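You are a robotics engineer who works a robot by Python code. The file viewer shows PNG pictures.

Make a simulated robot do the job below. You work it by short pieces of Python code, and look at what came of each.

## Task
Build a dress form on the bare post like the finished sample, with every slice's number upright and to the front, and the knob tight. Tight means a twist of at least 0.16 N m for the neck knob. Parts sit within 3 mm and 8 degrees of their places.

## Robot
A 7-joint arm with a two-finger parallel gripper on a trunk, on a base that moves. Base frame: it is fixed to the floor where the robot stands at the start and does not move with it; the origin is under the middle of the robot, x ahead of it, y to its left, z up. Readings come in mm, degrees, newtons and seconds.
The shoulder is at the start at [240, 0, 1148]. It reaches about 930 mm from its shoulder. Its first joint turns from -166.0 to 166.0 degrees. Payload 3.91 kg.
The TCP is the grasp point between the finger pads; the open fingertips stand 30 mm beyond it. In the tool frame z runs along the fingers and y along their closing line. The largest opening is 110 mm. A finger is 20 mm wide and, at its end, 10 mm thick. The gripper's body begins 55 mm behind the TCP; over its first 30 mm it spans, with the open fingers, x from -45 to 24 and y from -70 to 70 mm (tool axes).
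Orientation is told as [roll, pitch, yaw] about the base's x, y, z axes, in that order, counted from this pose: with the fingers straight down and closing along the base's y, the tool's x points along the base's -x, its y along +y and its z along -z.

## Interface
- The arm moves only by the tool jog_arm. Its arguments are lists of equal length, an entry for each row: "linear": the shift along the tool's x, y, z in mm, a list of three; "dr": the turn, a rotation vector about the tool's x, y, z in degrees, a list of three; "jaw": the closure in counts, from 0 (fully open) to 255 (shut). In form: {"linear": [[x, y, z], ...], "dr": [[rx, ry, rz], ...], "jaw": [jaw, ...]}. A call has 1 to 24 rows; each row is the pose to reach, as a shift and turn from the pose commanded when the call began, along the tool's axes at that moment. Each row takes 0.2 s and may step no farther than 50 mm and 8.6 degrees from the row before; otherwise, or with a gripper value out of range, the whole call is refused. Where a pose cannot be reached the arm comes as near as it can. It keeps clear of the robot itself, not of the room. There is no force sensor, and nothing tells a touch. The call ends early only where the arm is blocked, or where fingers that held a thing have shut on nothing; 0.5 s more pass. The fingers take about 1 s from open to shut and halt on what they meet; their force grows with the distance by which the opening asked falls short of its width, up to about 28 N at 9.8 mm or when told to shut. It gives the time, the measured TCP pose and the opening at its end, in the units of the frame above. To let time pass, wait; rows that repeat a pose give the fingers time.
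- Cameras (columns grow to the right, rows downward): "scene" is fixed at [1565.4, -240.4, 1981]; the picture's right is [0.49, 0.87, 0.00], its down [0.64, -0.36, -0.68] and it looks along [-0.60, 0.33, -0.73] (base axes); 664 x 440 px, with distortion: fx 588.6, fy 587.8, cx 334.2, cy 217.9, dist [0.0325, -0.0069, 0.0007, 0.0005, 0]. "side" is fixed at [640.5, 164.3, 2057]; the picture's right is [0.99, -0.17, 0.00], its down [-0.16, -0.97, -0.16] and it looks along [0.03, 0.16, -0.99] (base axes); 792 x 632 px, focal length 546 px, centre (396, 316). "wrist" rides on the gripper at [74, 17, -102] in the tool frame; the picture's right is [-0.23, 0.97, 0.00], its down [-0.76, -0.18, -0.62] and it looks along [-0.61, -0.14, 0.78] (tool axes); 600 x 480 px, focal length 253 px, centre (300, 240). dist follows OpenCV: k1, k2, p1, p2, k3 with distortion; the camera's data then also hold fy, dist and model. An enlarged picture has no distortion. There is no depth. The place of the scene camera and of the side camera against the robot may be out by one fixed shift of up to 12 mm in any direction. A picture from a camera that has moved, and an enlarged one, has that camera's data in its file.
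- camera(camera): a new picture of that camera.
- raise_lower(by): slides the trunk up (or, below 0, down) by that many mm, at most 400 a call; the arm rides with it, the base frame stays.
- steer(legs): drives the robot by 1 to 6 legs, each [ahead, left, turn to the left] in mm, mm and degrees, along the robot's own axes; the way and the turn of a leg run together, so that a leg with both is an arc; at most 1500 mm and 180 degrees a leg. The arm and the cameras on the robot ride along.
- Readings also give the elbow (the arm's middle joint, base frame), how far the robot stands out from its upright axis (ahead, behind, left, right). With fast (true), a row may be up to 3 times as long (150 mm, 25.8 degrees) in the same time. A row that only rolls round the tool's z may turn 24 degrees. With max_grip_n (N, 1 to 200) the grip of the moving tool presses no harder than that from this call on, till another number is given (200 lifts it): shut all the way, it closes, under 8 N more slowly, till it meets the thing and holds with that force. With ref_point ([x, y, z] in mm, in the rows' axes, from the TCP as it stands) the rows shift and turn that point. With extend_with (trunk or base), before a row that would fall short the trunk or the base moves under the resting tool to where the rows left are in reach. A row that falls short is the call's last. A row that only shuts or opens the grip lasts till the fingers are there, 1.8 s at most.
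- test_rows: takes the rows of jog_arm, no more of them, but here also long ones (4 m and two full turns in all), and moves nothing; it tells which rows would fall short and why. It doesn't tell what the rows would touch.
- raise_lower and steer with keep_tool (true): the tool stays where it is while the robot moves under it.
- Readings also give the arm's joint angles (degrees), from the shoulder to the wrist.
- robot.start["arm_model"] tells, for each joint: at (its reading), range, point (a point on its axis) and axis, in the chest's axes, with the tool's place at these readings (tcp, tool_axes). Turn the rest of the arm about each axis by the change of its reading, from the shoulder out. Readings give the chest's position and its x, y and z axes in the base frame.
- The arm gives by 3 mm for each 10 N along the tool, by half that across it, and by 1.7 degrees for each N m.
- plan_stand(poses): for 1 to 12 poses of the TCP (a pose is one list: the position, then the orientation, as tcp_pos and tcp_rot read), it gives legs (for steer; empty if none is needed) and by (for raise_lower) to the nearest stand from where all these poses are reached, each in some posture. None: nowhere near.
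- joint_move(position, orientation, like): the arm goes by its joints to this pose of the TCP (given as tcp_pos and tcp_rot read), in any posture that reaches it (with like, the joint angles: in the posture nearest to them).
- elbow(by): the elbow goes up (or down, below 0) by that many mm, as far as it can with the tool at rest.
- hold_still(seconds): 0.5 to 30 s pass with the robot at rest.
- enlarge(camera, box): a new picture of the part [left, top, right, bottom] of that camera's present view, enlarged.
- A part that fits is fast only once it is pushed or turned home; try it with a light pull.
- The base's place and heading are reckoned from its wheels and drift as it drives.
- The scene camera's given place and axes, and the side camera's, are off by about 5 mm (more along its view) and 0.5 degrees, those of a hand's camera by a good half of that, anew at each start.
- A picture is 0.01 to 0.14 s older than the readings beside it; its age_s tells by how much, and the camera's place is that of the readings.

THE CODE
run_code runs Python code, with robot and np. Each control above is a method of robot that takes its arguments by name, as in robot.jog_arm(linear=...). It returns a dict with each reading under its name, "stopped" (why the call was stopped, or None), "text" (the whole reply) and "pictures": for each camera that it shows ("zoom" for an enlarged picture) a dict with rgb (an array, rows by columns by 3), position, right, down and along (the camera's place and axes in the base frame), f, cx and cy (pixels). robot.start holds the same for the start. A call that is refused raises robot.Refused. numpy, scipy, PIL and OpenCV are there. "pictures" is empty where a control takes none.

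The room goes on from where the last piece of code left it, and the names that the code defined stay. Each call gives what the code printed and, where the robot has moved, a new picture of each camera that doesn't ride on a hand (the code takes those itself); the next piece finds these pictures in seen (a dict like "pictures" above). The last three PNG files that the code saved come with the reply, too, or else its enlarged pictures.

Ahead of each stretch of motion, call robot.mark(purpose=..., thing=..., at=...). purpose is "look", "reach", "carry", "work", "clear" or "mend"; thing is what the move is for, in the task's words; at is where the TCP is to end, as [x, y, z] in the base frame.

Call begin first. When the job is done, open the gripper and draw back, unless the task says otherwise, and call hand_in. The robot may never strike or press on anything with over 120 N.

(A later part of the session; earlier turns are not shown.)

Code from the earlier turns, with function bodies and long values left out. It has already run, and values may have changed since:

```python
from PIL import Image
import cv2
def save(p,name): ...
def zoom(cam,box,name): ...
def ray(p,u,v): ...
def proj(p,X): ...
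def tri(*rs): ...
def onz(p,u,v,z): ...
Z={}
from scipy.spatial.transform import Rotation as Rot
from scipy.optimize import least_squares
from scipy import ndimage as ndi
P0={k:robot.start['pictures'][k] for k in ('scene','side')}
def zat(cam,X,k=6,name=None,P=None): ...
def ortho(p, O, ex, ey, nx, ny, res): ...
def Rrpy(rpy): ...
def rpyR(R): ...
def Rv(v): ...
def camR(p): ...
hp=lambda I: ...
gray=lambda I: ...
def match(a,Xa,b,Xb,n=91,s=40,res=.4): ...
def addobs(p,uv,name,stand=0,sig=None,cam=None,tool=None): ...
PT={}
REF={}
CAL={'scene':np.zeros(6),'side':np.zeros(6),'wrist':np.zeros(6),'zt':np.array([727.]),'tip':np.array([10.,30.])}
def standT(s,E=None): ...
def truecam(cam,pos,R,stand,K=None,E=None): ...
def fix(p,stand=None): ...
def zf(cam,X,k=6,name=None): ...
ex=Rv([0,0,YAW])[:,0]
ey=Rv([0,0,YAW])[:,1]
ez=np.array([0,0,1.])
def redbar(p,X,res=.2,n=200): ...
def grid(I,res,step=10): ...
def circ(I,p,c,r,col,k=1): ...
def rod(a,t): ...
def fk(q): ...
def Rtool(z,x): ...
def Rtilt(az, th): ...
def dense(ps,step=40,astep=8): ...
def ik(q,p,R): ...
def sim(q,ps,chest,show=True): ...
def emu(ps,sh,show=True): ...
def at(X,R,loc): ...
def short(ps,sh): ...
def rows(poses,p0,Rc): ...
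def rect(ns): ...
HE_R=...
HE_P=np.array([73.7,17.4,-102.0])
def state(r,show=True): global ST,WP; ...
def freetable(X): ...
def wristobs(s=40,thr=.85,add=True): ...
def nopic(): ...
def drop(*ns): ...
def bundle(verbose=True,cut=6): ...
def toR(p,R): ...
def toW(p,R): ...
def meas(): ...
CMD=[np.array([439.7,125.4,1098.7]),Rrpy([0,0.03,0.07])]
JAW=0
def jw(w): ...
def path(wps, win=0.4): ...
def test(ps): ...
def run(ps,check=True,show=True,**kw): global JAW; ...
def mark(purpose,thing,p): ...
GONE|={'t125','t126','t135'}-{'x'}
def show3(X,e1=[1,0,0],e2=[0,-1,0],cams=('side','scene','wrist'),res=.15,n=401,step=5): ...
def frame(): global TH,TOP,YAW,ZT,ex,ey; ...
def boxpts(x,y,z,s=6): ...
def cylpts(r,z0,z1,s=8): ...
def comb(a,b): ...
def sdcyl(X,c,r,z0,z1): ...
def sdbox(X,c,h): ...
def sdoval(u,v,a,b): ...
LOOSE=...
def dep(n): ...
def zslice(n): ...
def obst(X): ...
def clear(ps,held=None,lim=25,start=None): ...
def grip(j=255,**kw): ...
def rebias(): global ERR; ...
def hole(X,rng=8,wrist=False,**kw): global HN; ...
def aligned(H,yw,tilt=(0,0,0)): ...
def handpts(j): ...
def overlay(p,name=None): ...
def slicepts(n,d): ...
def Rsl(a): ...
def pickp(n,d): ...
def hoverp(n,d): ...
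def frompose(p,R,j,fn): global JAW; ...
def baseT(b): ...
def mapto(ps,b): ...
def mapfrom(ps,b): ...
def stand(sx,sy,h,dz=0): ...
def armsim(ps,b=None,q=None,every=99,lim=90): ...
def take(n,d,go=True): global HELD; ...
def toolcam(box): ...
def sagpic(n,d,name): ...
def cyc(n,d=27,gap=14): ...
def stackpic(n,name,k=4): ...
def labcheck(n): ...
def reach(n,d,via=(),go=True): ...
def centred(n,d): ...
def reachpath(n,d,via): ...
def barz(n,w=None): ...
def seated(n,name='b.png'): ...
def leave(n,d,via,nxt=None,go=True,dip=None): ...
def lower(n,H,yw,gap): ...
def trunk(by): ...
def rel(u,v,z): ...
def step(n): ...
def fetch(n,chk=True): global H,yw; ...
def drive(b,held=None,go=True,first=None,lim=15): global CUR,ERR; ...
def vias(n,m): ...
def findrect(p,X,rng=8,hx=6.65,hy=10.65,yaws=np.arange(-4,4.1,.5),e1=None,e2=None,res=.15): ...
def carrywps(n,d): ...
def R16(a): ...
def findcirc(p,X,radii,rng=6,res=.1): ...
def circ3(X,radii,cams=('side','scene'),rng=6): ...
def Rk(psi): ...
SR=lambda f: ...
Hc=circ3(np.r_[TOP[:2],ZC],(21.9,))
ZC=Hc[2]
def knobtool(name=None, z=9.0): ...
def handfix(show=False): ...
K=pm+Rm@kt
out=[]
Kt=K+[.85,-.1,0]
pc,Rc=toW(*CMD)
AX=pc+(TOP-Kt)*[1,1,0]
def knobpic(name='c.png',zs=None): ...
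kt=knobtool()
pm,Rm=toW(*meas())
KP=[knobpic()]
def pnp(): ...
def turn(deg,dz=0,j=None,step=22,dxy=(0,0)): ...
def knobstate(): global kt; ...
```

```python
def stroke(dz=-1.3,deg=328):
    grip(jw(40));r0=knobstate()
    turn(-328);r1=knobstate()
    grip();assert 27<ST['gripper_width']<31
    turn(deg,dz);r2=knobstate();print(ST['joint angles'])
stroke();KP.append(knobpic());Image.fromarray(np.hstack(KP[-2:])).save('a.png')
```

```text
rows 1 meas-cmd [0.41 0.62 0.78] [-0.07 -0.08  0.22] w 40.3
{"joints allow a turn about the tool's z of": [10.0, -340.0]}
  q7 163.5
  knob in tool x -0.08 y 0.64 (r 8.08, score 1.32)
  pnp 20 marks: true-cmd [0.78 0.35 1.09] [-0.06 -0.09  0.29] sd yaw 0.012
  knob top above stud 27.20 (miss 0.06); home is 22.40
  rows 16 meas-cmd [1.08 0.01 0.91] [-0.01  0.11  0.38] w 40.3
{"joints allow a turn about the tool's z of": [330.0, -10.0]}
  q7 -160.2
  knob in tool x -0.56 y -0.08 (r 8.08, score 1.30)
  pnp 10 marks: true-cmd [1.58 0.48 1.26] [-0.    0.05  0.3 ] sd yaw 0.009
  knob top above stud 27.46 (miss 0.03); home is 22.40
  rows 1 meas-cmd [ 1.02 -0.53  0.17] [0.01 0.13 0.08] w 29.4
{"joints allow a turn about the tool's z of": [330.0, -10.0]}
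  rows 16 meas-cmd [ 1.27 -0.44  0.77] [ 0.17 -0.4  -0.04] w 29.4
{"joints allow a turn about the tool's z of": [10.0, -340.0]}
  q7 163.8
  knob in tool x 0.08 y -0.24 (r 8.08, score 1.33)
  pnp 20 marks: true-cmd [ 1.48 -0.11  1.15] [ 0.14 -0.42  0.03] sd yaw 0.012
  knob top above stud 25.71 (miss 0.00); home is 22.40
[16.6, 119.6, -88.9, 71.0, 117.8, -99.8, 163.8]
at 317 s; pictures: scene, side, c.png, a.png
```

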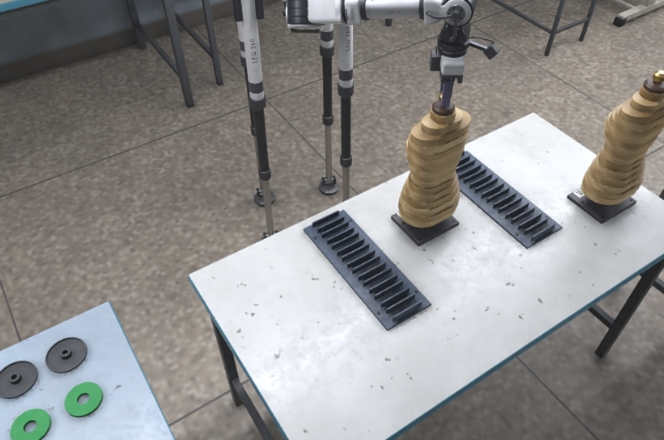

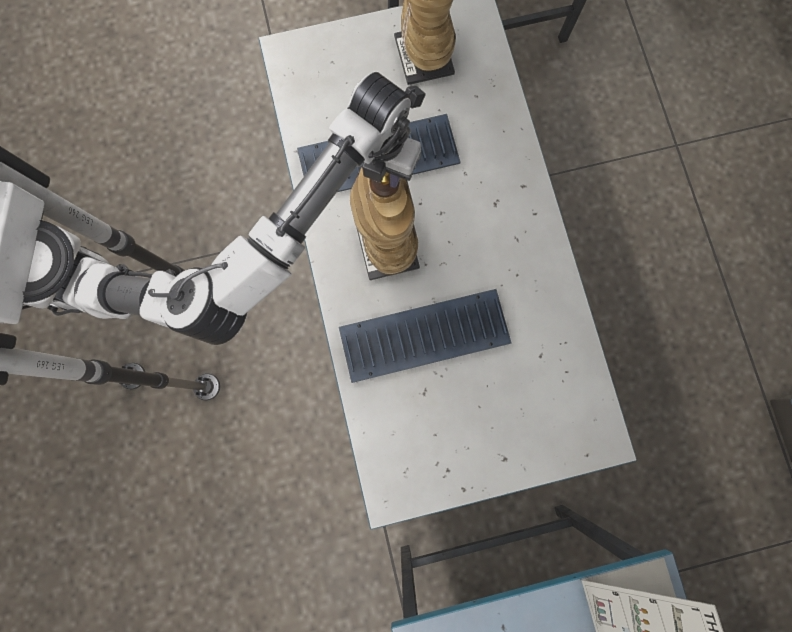

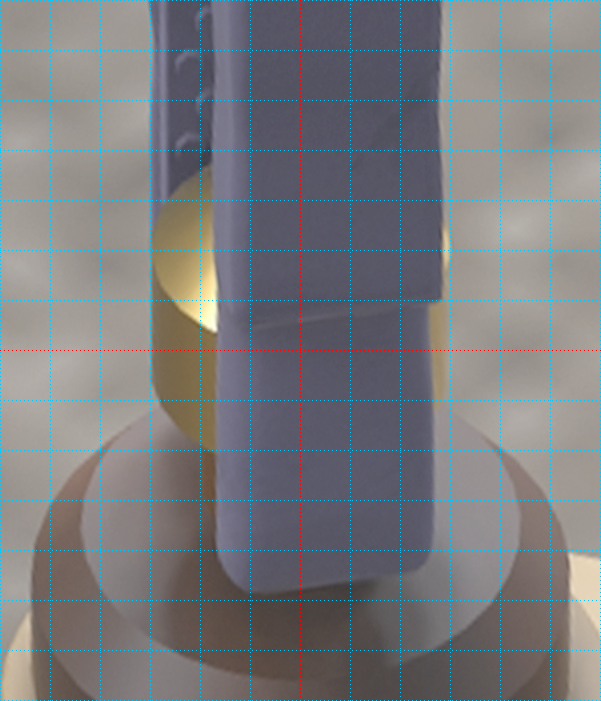

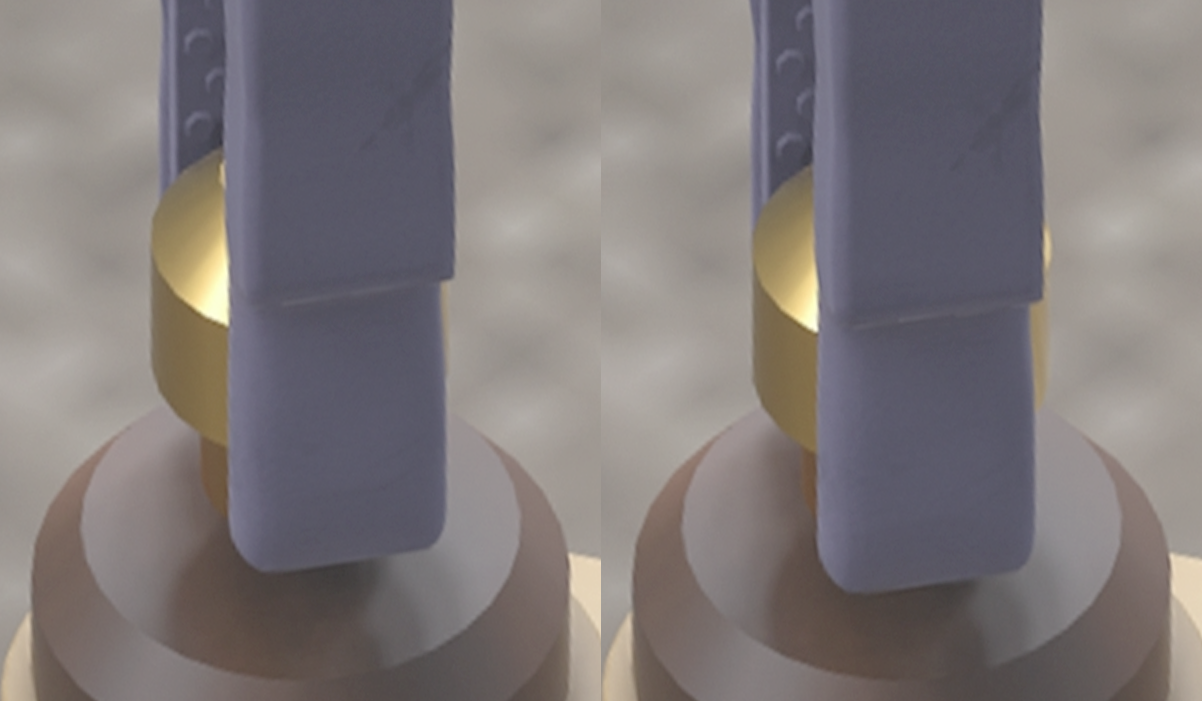

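```python
stroke();KP.append(knobpic())
stroke(-1.2);KP.append(knobpic());Image.fromarray(np.hstack(KP[-2:])).save('a.png')
```

```text
rows 1 meas-cmd [ 0.5  -0.88  0.99] [ 0.4   0.08 -0.15] w 39.8
{"joints allow a turn about the tool's z of": [10.0, -340.0]}
  q7 163.7
  knob in tool x -0.16 y 0.08 (r 8.12, score 1.32)
  pnp 20 marks: true-cmd [ 1.13 -0.14  0.95] [ 0.41  0.01 -0.08] sd yaw 0.012
  knob top above stud 26.14 (miss 0.10); home is 22.40
  rows 16 meas-cmd [ 0.13 -0.91 -0.07] [0.06 0.   0.43] w 39.8
{"joints allow a turn about the tool's z of": [330.0, -10.0]}
  q7 -160.2
  knob in tool x -0.24 y -0.40 (r 8.16, score 1.26)
  pnp 10 marks: true-cmd [ 0.67 -0.02  0.59] [ 0.02 -0.04  0.47] sd yaw 0.009
  knob top above stud 26.54 (miss 0.10); home is 22.40
  rows 1 meas-cmd [ 0.75 -0.89  0.92] [-0.01 -0.03 -0.01] w 29.5
{"joints allow a turn about the tool's z of": [330.0, -10.0]}
  rows 16 meas-cmd [ 0.81 -1.03  0.26] [-0.1  -0.04 -0.13] w 29.5
{"joints allow a turn about the tool's z of": [10.0, -340.0]}
  q7 164.7
  knob in tool x -0.56 y -0.48 (r 8.16, score 1.33)
  pnp 20 marks: true-cmd [ 1.54 -0.21  0.71] [-0.02 -0.09 -0.02] sd yaw 0.012
  knob top above stud 25.02 (miss 0.05); home is 22.40
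[16.2, 117.7, -86.8, 70.8, 115.5, -101.6, 164.7]
  rows 1 meas-cmd [1.78 1.17 0.74] [-0.02 -0.11  0.21] w 40.4
{"joints allow a turn about the tool's z of": [10.0, -340.0]}
  q7 164.3
  knob in tool x -1.84 y -0.24 (r 8.12, score 1.32)
  pnp 20 marks: true-cmd [2.01 1.04 0.77] [-0.01 -0.1   0.24] sd yaw 0.012
  knob top above stud 25.03 (miss 0.01); home is 22.40
  rows 16 meas-cmd [ 0.31 -0.05  2.08] [0.24 0.05 0.2 ] w 40.4
{"joints allow a turn about the tool's z of": [330.0, -10.0]}
  q7 -160.4
  knob in tool x 0.00 y 0.08 (r 8.08, score 1.29)
  pnp 9 marks: true-cmd [1.25 0.23 1.74] [0.2  0.01 0.32] sd yaw 0.009
  knob top above stud 25.03 (miss 0.13); home is 22.40
  rows 1 meas-cmd [ 0.74 -0.41  1.8 ] [0.27 0.   0.18] w 29.2
{"joints allow a turn about the tool's z of": [330.0, -10.0]}
  rows 16 meas-cmd [ 0.35 -0.57  0.9 ] [ 0.25 -0.26 -0.04] w 29.2
{"joints allow a turn about the tool's z of": [10.0, -340.0]}
  q7 164.6
  knob in tool x -0.56 y -0.40 (r 8.12, score 1.33)
  pnp 20 marks: true-cmd [1.67 0.01 1.35] [ 0.22 -0.22  0.04] sd yaw 0.013
  knob top above stud 24.05 (miss 0.03); home is 22.40
[16.4, 117.6, -86.5, 70.9, 115.4, -101.4, 164.6]
at 335 s; pictures: scene, side, c.png, a.png
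```

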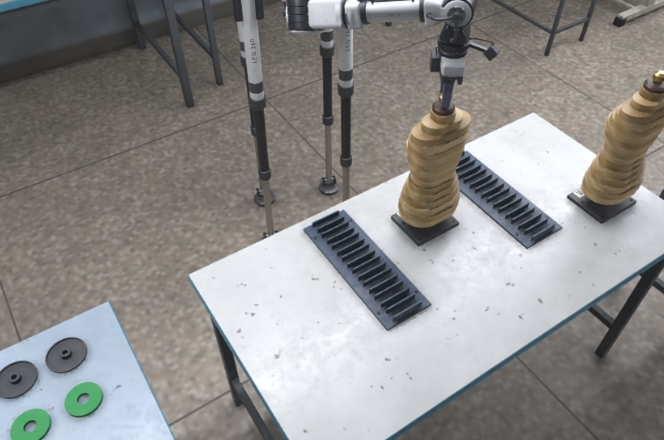

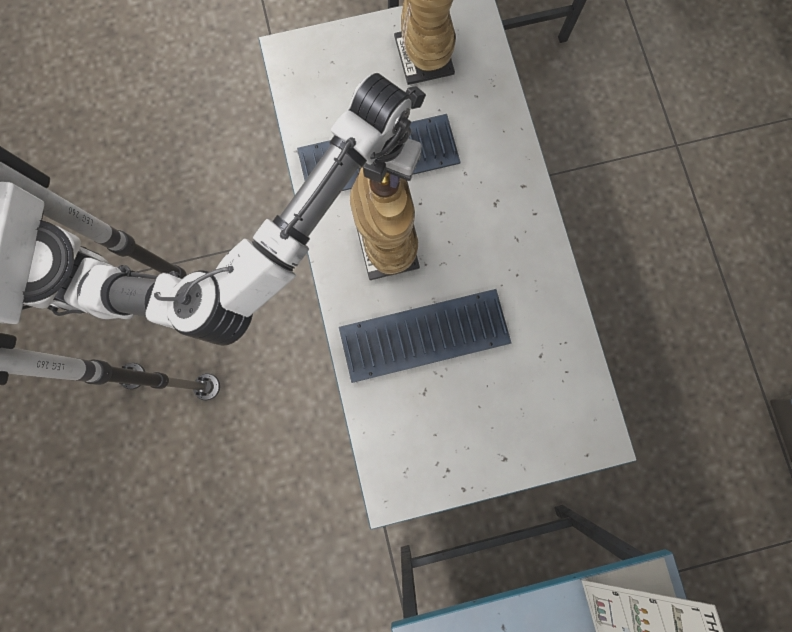

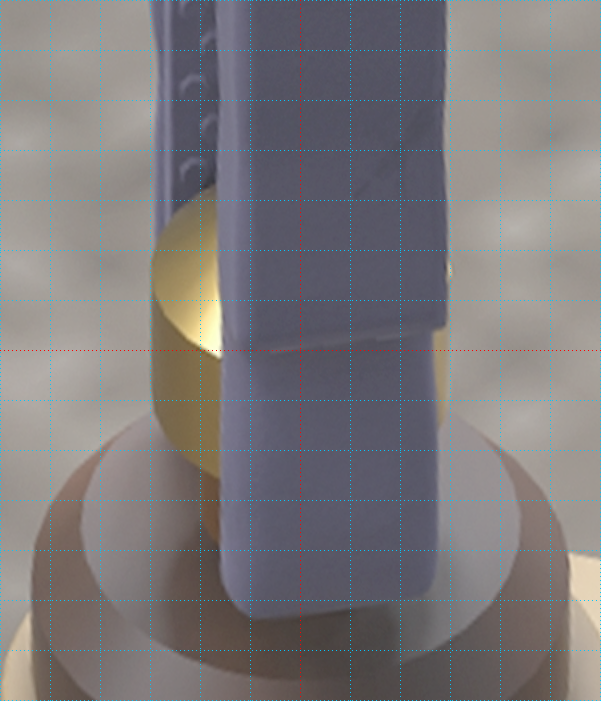

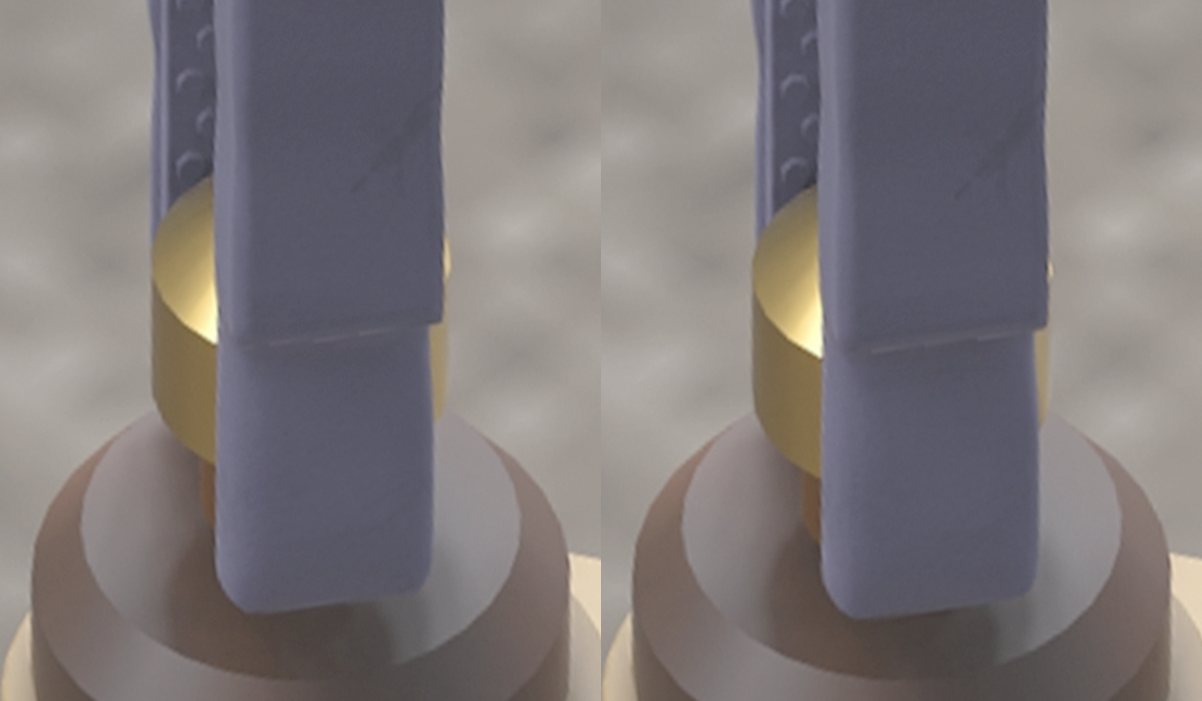

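```python
stroke(-1.1);KP.append(knobpic());Image.fromarray(np.hstack(KP[-2:])).save('a.png')
def kshift(A,B):
    t=gray(A)[230:480,140:205];r=cv2.matchTemplate(gray(B)[200:520,130:215],t,cv2.TM_CCOEFF_NORMED);_,m,_,(j,i)=cv2.minMaxLoc(r);return round((j-10)*.1,2),round((i-30)*.1,2),round(m,2)
print([kshift(a,b) for a,b in zip(KP[1:-1],KP[2:])])
```

```text
rows 1 meas-cmd [ 0.32 -0.61  0.99] [ 0.2  -0.23 -0.04] w 40.2
{"joints allow a turn about the tool's z of": [10.0, -340.0]}
  q7 164.6
  knob in tool x -0.48 y -0.40 (r 8.12, score 1.33)
  pnp 20 marks: true-cmd [ 1.79 -0.    1.42] [ 0.19 -0.22 -0.04] sd yaw 0.012
  knob top above stud 23.90 (miss 0.11); home is 22.40
  rows 16 meas-cmd [0.21 0.99 0.62] [ 0.15 -0.08  0.48] w 40.2
{"joints allow a turn about the tool's z of": [330.0, -10.0]}
  q7 -160.3
  knob in tool x -0.88 y 0.24 (r 8.16, score 1.28)
  pnp 9 marks: true-cmd [1.09 0.83 0.92] [ 0.16 -0.15  0.52] sd yaw 0.009
  knob top above stud 24.16 (miss 0.09); home is 22.40
  rows 1 meas-cmd [ 0.08 -0.95  0.47] [ 0.1  -0.16  0.08] w 29.2
{"joints allow a turn about the tool's z of": [330.0, -10.0]}
  rows 16 meas-cmd [ 1.06 -0.74  0.11] [0.09 0.04 0.35] w 29.6
{"joints allow a turn about the tool's z of": [10.0, -340.0]}
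  q7 163.2
  knob in tool x -1.20 y -0.56 (r 8.16, score 1.34)
  pnp 20 marks: true-cmd [1.78 0.12 0.93] [0.08 0.02 0.44] sd yaw 0.012
  knob top above stud 23.26 (miss 0.04); home is 22.40
[16.3, 119.6, -89.6, 70.8, 118.2, -99.7, 163.2]
[(0.0, 1.1, 0.95), (0.0, 1.1, 0.98), (0.0, 1.2, 0.99), (0.0, 0.4, 0.99)]
at 344 s; pictures: scene, side, c.png, a.png
```

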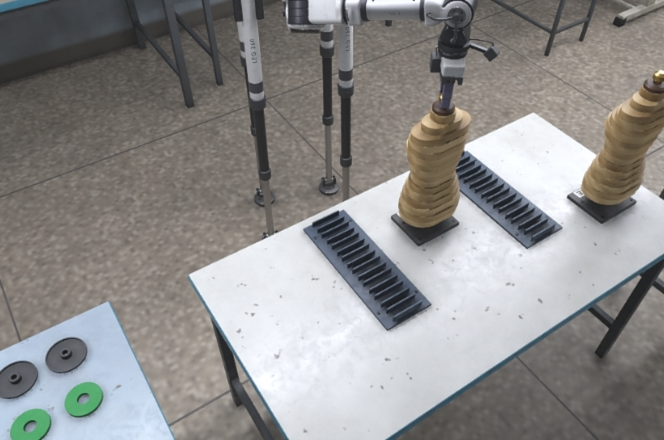

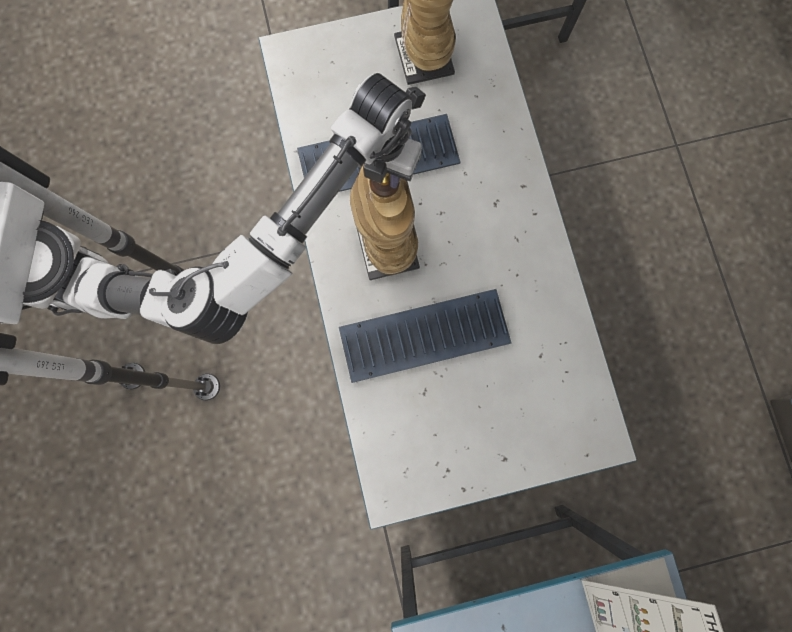

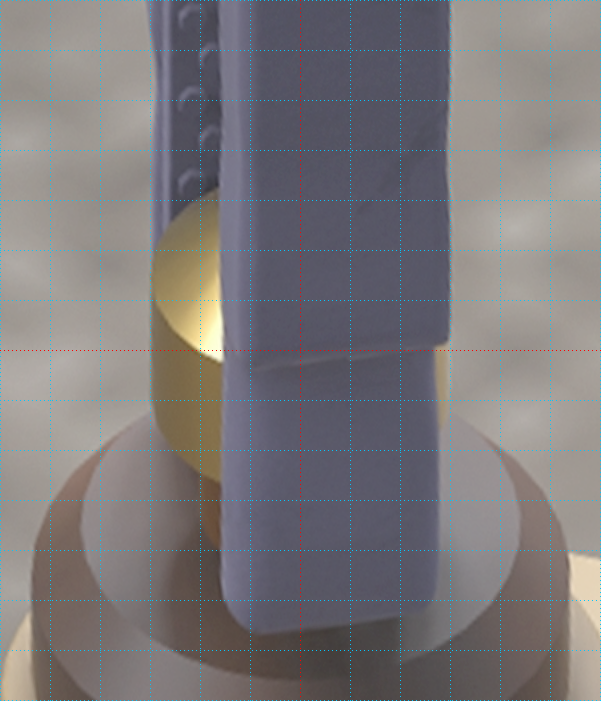

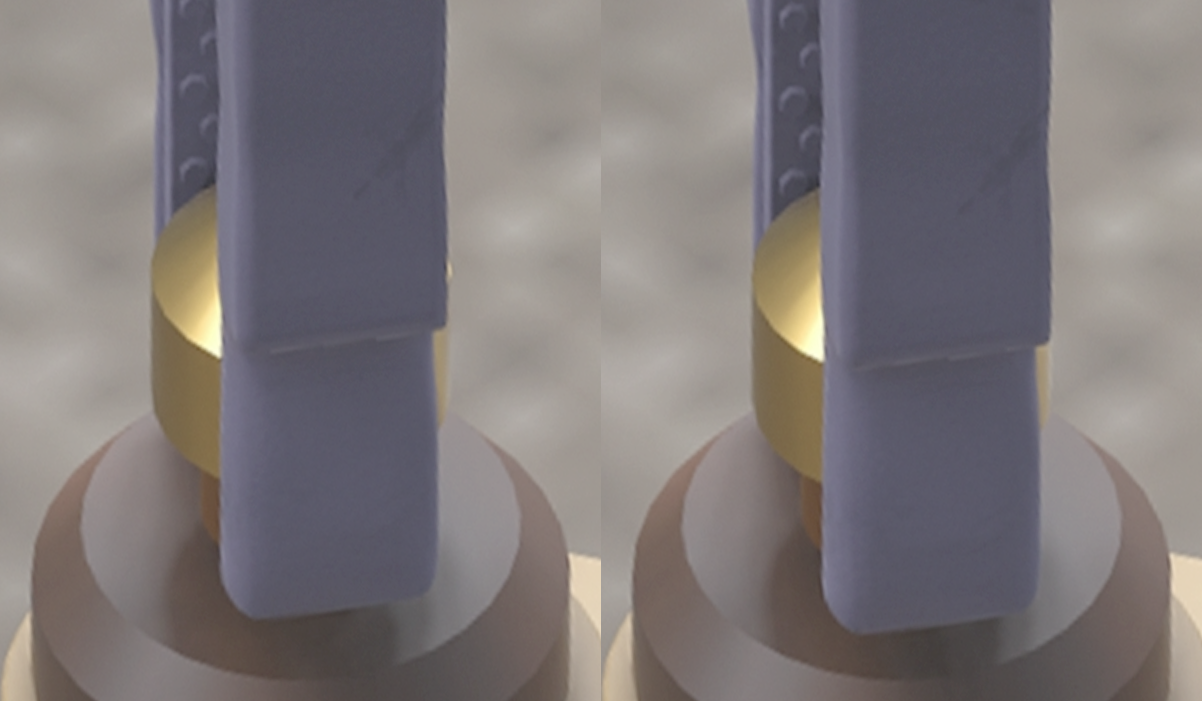

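```python
def facets():
    w=toolcam([245,175,345,255]);k=knobtool();res=.04;I=gray(ortho(w,k,[1,0,0],[0,1,0],521,521,res))
    t=np.radians(np.arange(0,360,1.));rr=np.arange(7.6,8.7,.02)
    Pp=ndi.map_coordinates(I,[260+np.outer(np.sin(t),rr)/res,260+np.outer(np.cos(t),rr)/res],order=1);G=np.gradient(ndi.gaussian_filter1d(Pp,2,axis=1),axis=1)**4;r=(G*rr).sum(1)/G.sum(1)
    r=np.clip(r-ndi.median_filter(r,31,mode='wrap'),-.1,.1);F=np.fft.rfft(r)/180;n=12+np.argmax(abs(F[12:50]));print('  facets',n,'amp %.3f'%abs(F[n]),'phase deg %.1f'%(-np.degrees(np.angle(F[n]))/n))
facets()
grip(max_grip_n=200);knobstate();facets()
turn(7,step=3);knobstate();facets();print(ST['joint angles'],ST['gripper_width'])
KP.append(knobpic());print(kshift(*KP[-2:]));nopic()
```

```text
knob in tool x -1.20 y -0.56 (r 8.16, score 1.34)
  facets 24 amp 0.027 phase deg -7.1
  rows 1 meas-cmd [ 1.06 -0.74  0.11] [0.1  0.04 0.37] w 29.0
{"joints allow a turn about the tool's z of": [10.0, -340.0]}
  q7 163.2
  knob in tool x -1.12 y -0.56 (r 8.16, score 1.34)
  pnp 20 marks: true-cmd [1.73 0.08 0.96] [ 0.1  -0.02  0.42] sd yaw 0.012
  knob top above stud 23.28 (miss 0.01); home is 22.40
  knob in tool x -1.12 y -0.56 (r 8.16, score 1.33)
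  facets 24 amp 0.028 phase deg -7.1
  rows 4 meas-cmd [1.28 0.03 0.39] [ 0.03 -0.15  0.84] w 28.7
{"joints allow a turn about the tool's z of": [0.0, -340.0]}
  q7 169.6
  knob in tool x -1.44 y -0.56 (r 8.16, score 1.33)
  pnp 17 marks: true-cmd [1.91 0.29 1.02] [ 0.05 -0.15  1.  ] sd yaw 0.012
  knob top above stud 23.33 (miss 0.07); home is 22.40
  knob in tool x -1.44 y -0.56 (r 8.16, score 1.33)
  facets 24 amp 0.024 phase deg 1.3
[16.4, 119.9, -89.9, 71.0, 118.5, -99.3, 169.6] 28.7
(-0.1, 0.0, 0.9)
at 346 s; pictures: scene, side, c.png, a.png
```

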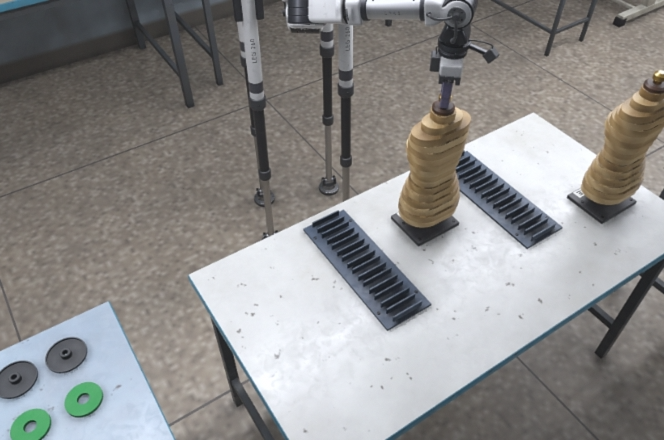

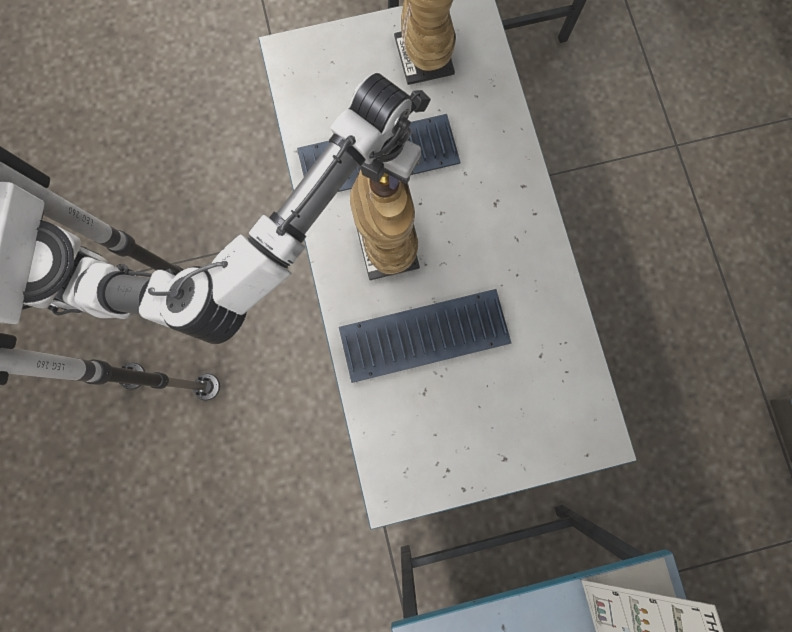

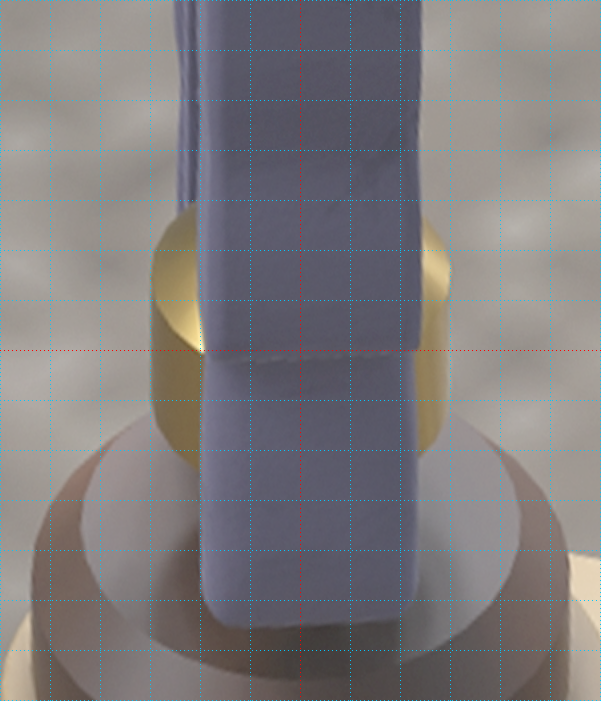

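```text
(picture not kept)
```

```python
pc,Rc=toW(*CMD);LOOSE.clear();end=pc+62*ez-170*ex
ps=frompose(pc,Rc,jw(50),lambda:path([(pc+48*ez,Rc,jw(70),110),(end,Rc,0,200)]));t=test(ps);print(t);armsim(ps)
if not t.startswith('every'):
    ps=frompose(pc,Rc,jw(50),lambda:path([(pc+48*ez,Rv([0,0,8])@Rc,jw(70),110),(end,Rv([0,0,40])@Rc,0,200)]));t=test(ps);print(t)
assert t.startswith('every');print([((p-pc)@np.stack([ex,ez],1)).round(0).tolist() for p,R,j in ps])
mark('clear','neck knob',end);grip(jw(50));knobstate();run(ps)
K=circ3(TOP+23*ez,(8,),rng=3);Hc2=circ3(Hc,(21.9,),rng=3);print('knob top - cap top',K[2]-Hc2[2])
a,b=fix(Z['s_samp']),fix(Z['c_samp']);s0=tri(ray(a,383.5,401.5),ray(b,477/2,579/2));s1=tri(ray(a,542,365.5),ray(b,711/2,758/2))
SA=(s0[0]+s1[0])/2+(PT['top']-(PT['scr0']+PT['scr1'])/2);SA[2]=TOP[2]
o1=[];o2=[]
for A_ in (TOP,SA):
    X=A_-5*ez;p=zf('scene',X,k=8);h=np.cross(ez,p['position']-X);h/=np.linalg.norm(h);o1.append(grid(np.clip((ortho(p,X,h,-ez,501,601,.15)/255.)**.75*255,0,255).astype(np.uint8),.15,10))
    X=A_-205*ez;p=zf('scene',X,k=2.2);o2.append(ortho(p,X,h,-ez,360,820,.65))
Image.fromarray(np.hstack(o1)).save('a.png');Image.fromarray(np.hstack(o2)).save('b.png');zf('side',TOP-190*ez,k=4,name='c.png');
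```

```text
would fall short: row 5, 6, 7, 8, 9 (row 5: joint 2, 7 at its end (1 is at the shoulder); short by 23.0 mm and 0.0 degrees; another posture of the arm reaches the last pose; with extend_with the robot looks for a place from which the rows are in reach)
  arm {} d 513..640 qmin [  16.  120.  -90.   67.  119. -105.  169.] qmax [  42.  122.  -68.   97.  129. -100.  172.] maxstep 7.0
every row is in reach
[[0.0, 5.0], [0.0, 20.0], [-4.0, 39.0], [-25.0, 49.0], [-60.0, 53.0], [-97.0, 56.0], [-133.0, 59.0], [-160.0, 61.0], [-170.0, 62.0]]
  rows 1 meas-cmd [ 1.62 -0.34  0.  ] [ 0.04 -0.13  0.22] w 49.9
{"joints allow a turn about the tool's z of": [0.0, -340.0]}
  q7 170.2
  knob in tool x -1.36 y -0.64 (r 8.16, score 1.30)
  pnp 16 marks: true-cmd [2.06 0.25 0.87] [ 0.04 -0.13  0.27] sd yaw 0.013
  knob top above stud 22.97 (miss 0.09); home is 22.40
t 348.9 stop None tcp [530.8, 544.4, 1230.8] [-0.1, 0.2, -89.3] w 109.8 
  q [36.4, 119.7, -63.2, 100.9, 126.0, -106.9, 150.6] elbow [344.5, 261.1, 1311.9] chest [37.5, 511.6, 1121.2] base [-98.9, 552.9, -15.9] 
  cam in tool [  74.83   18.53 -101.67] [-0.02 -0.08 -0.1 ]
  rows 9 meas-cmd [ 0.12 -0.07 -0.4 ] [0.16 0.09 0.12] w 109.8
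{"joints allow a turn about the tool's z of": [20.0, -320.0]}
  rel post (0.05 -0.07 23.64) gap 0.00 [0.73, 0.8]
  rel post (-0.25 0.30 -7.58) gap 0.04 [0.4, 0.48]
knob top - cap top 31.219420173874596
at 349 s; pictures: scene, side, a.png, b.png, c.png
```

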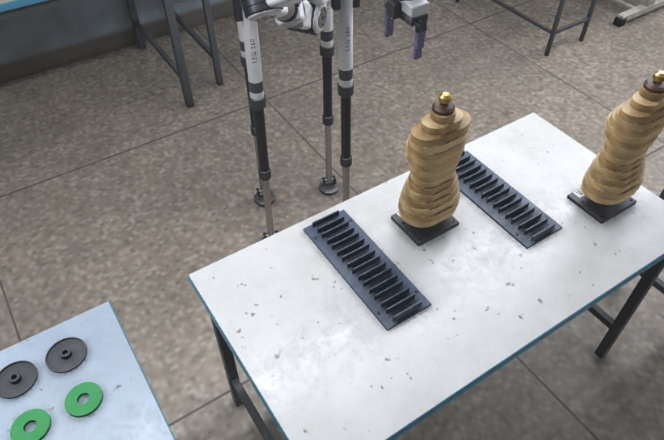

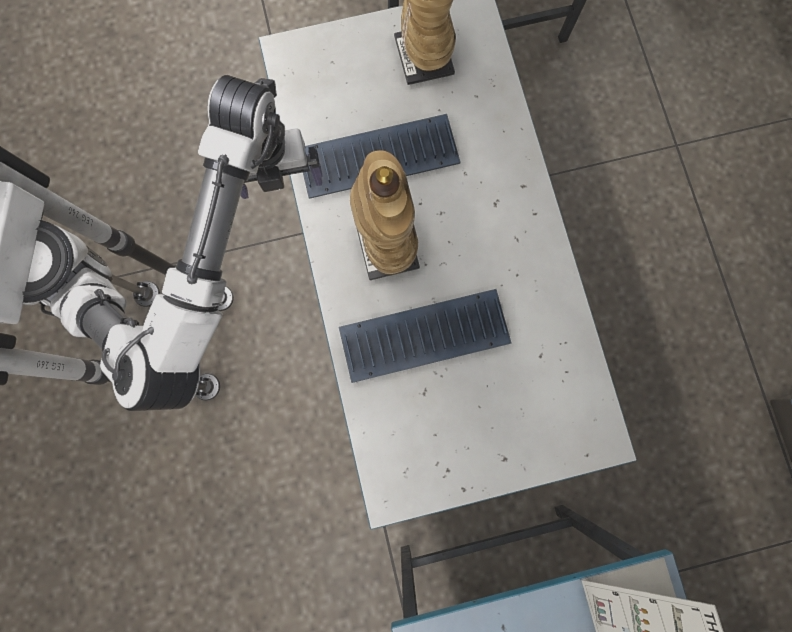

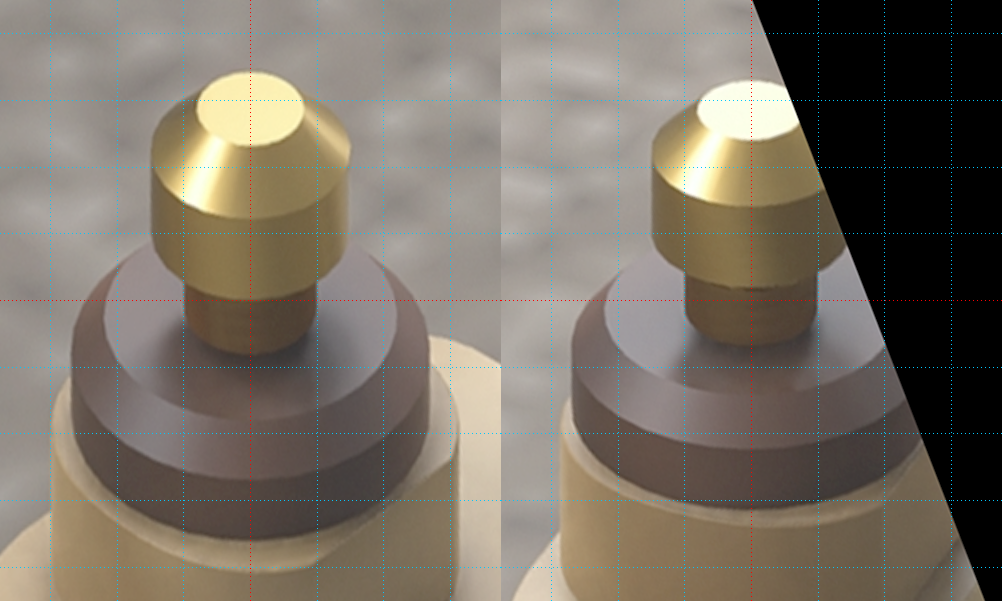

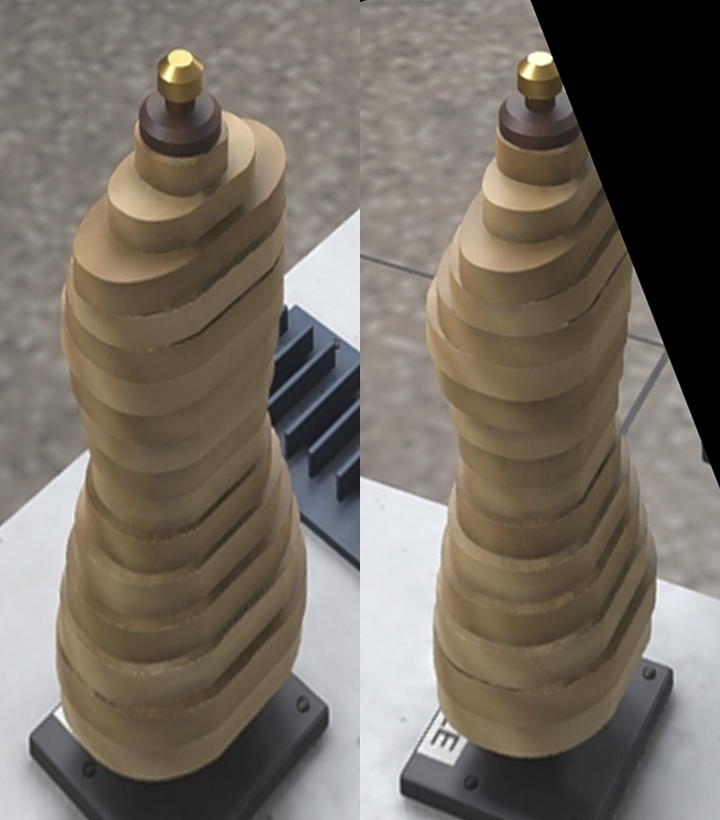

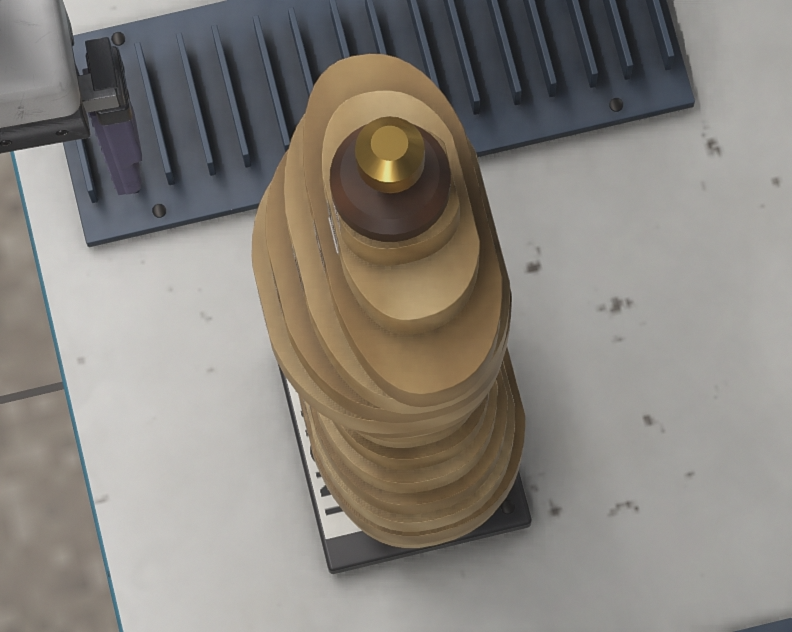

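```python
X=SA+23.5*ez;p=zf('scene',X);Y,m=findcirc(p,X,(8,),rng=3);print('sample knob top',tri(ray(p,*proj(p,Y)),(SA,ez))[0][2]-TOP[2],'ours',K[2]-TOP[2])
now=robot.camera(camera='side')['pictures']['side']['rgb']
Image.fromarray(np.clip(abs(now.astype(int)-P0['side']['rgb'])*3,0,255).astype(np.uint8)).save('a.png');save(WP,'b.png')
```

```text
sample knob top 23.394299279623965 ours 23.636626183544195
at 349 s; pictures: a.png, b.png
```

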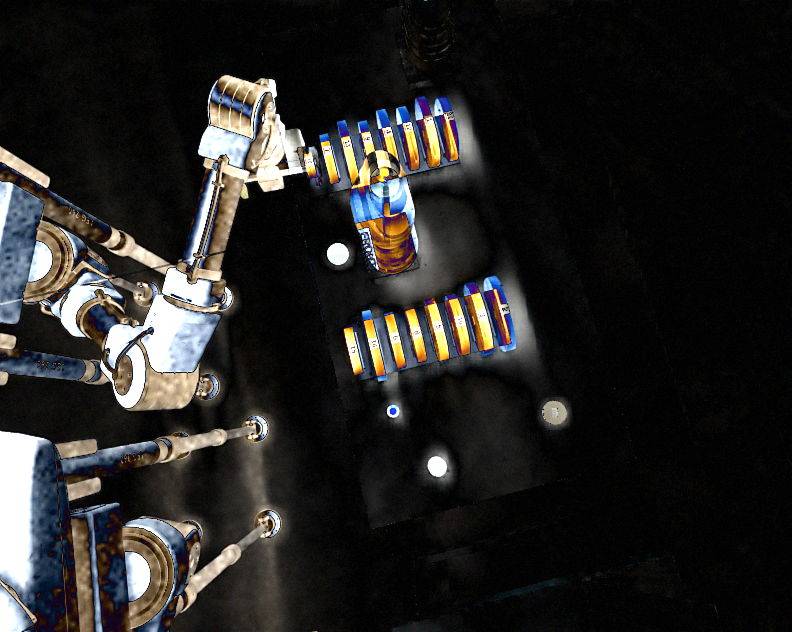

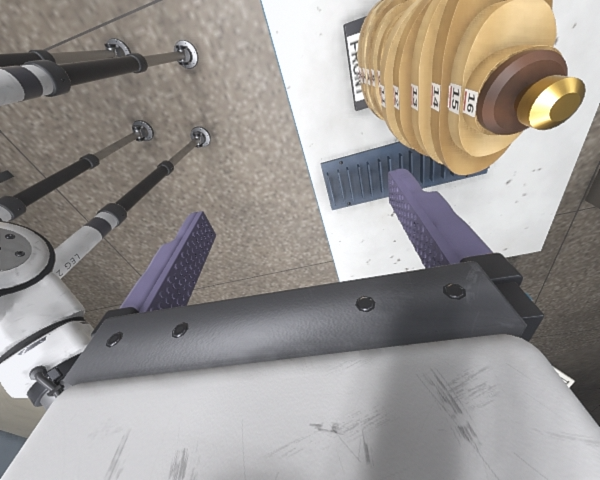

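Request:
hand_in()

```text
Handed in.
```

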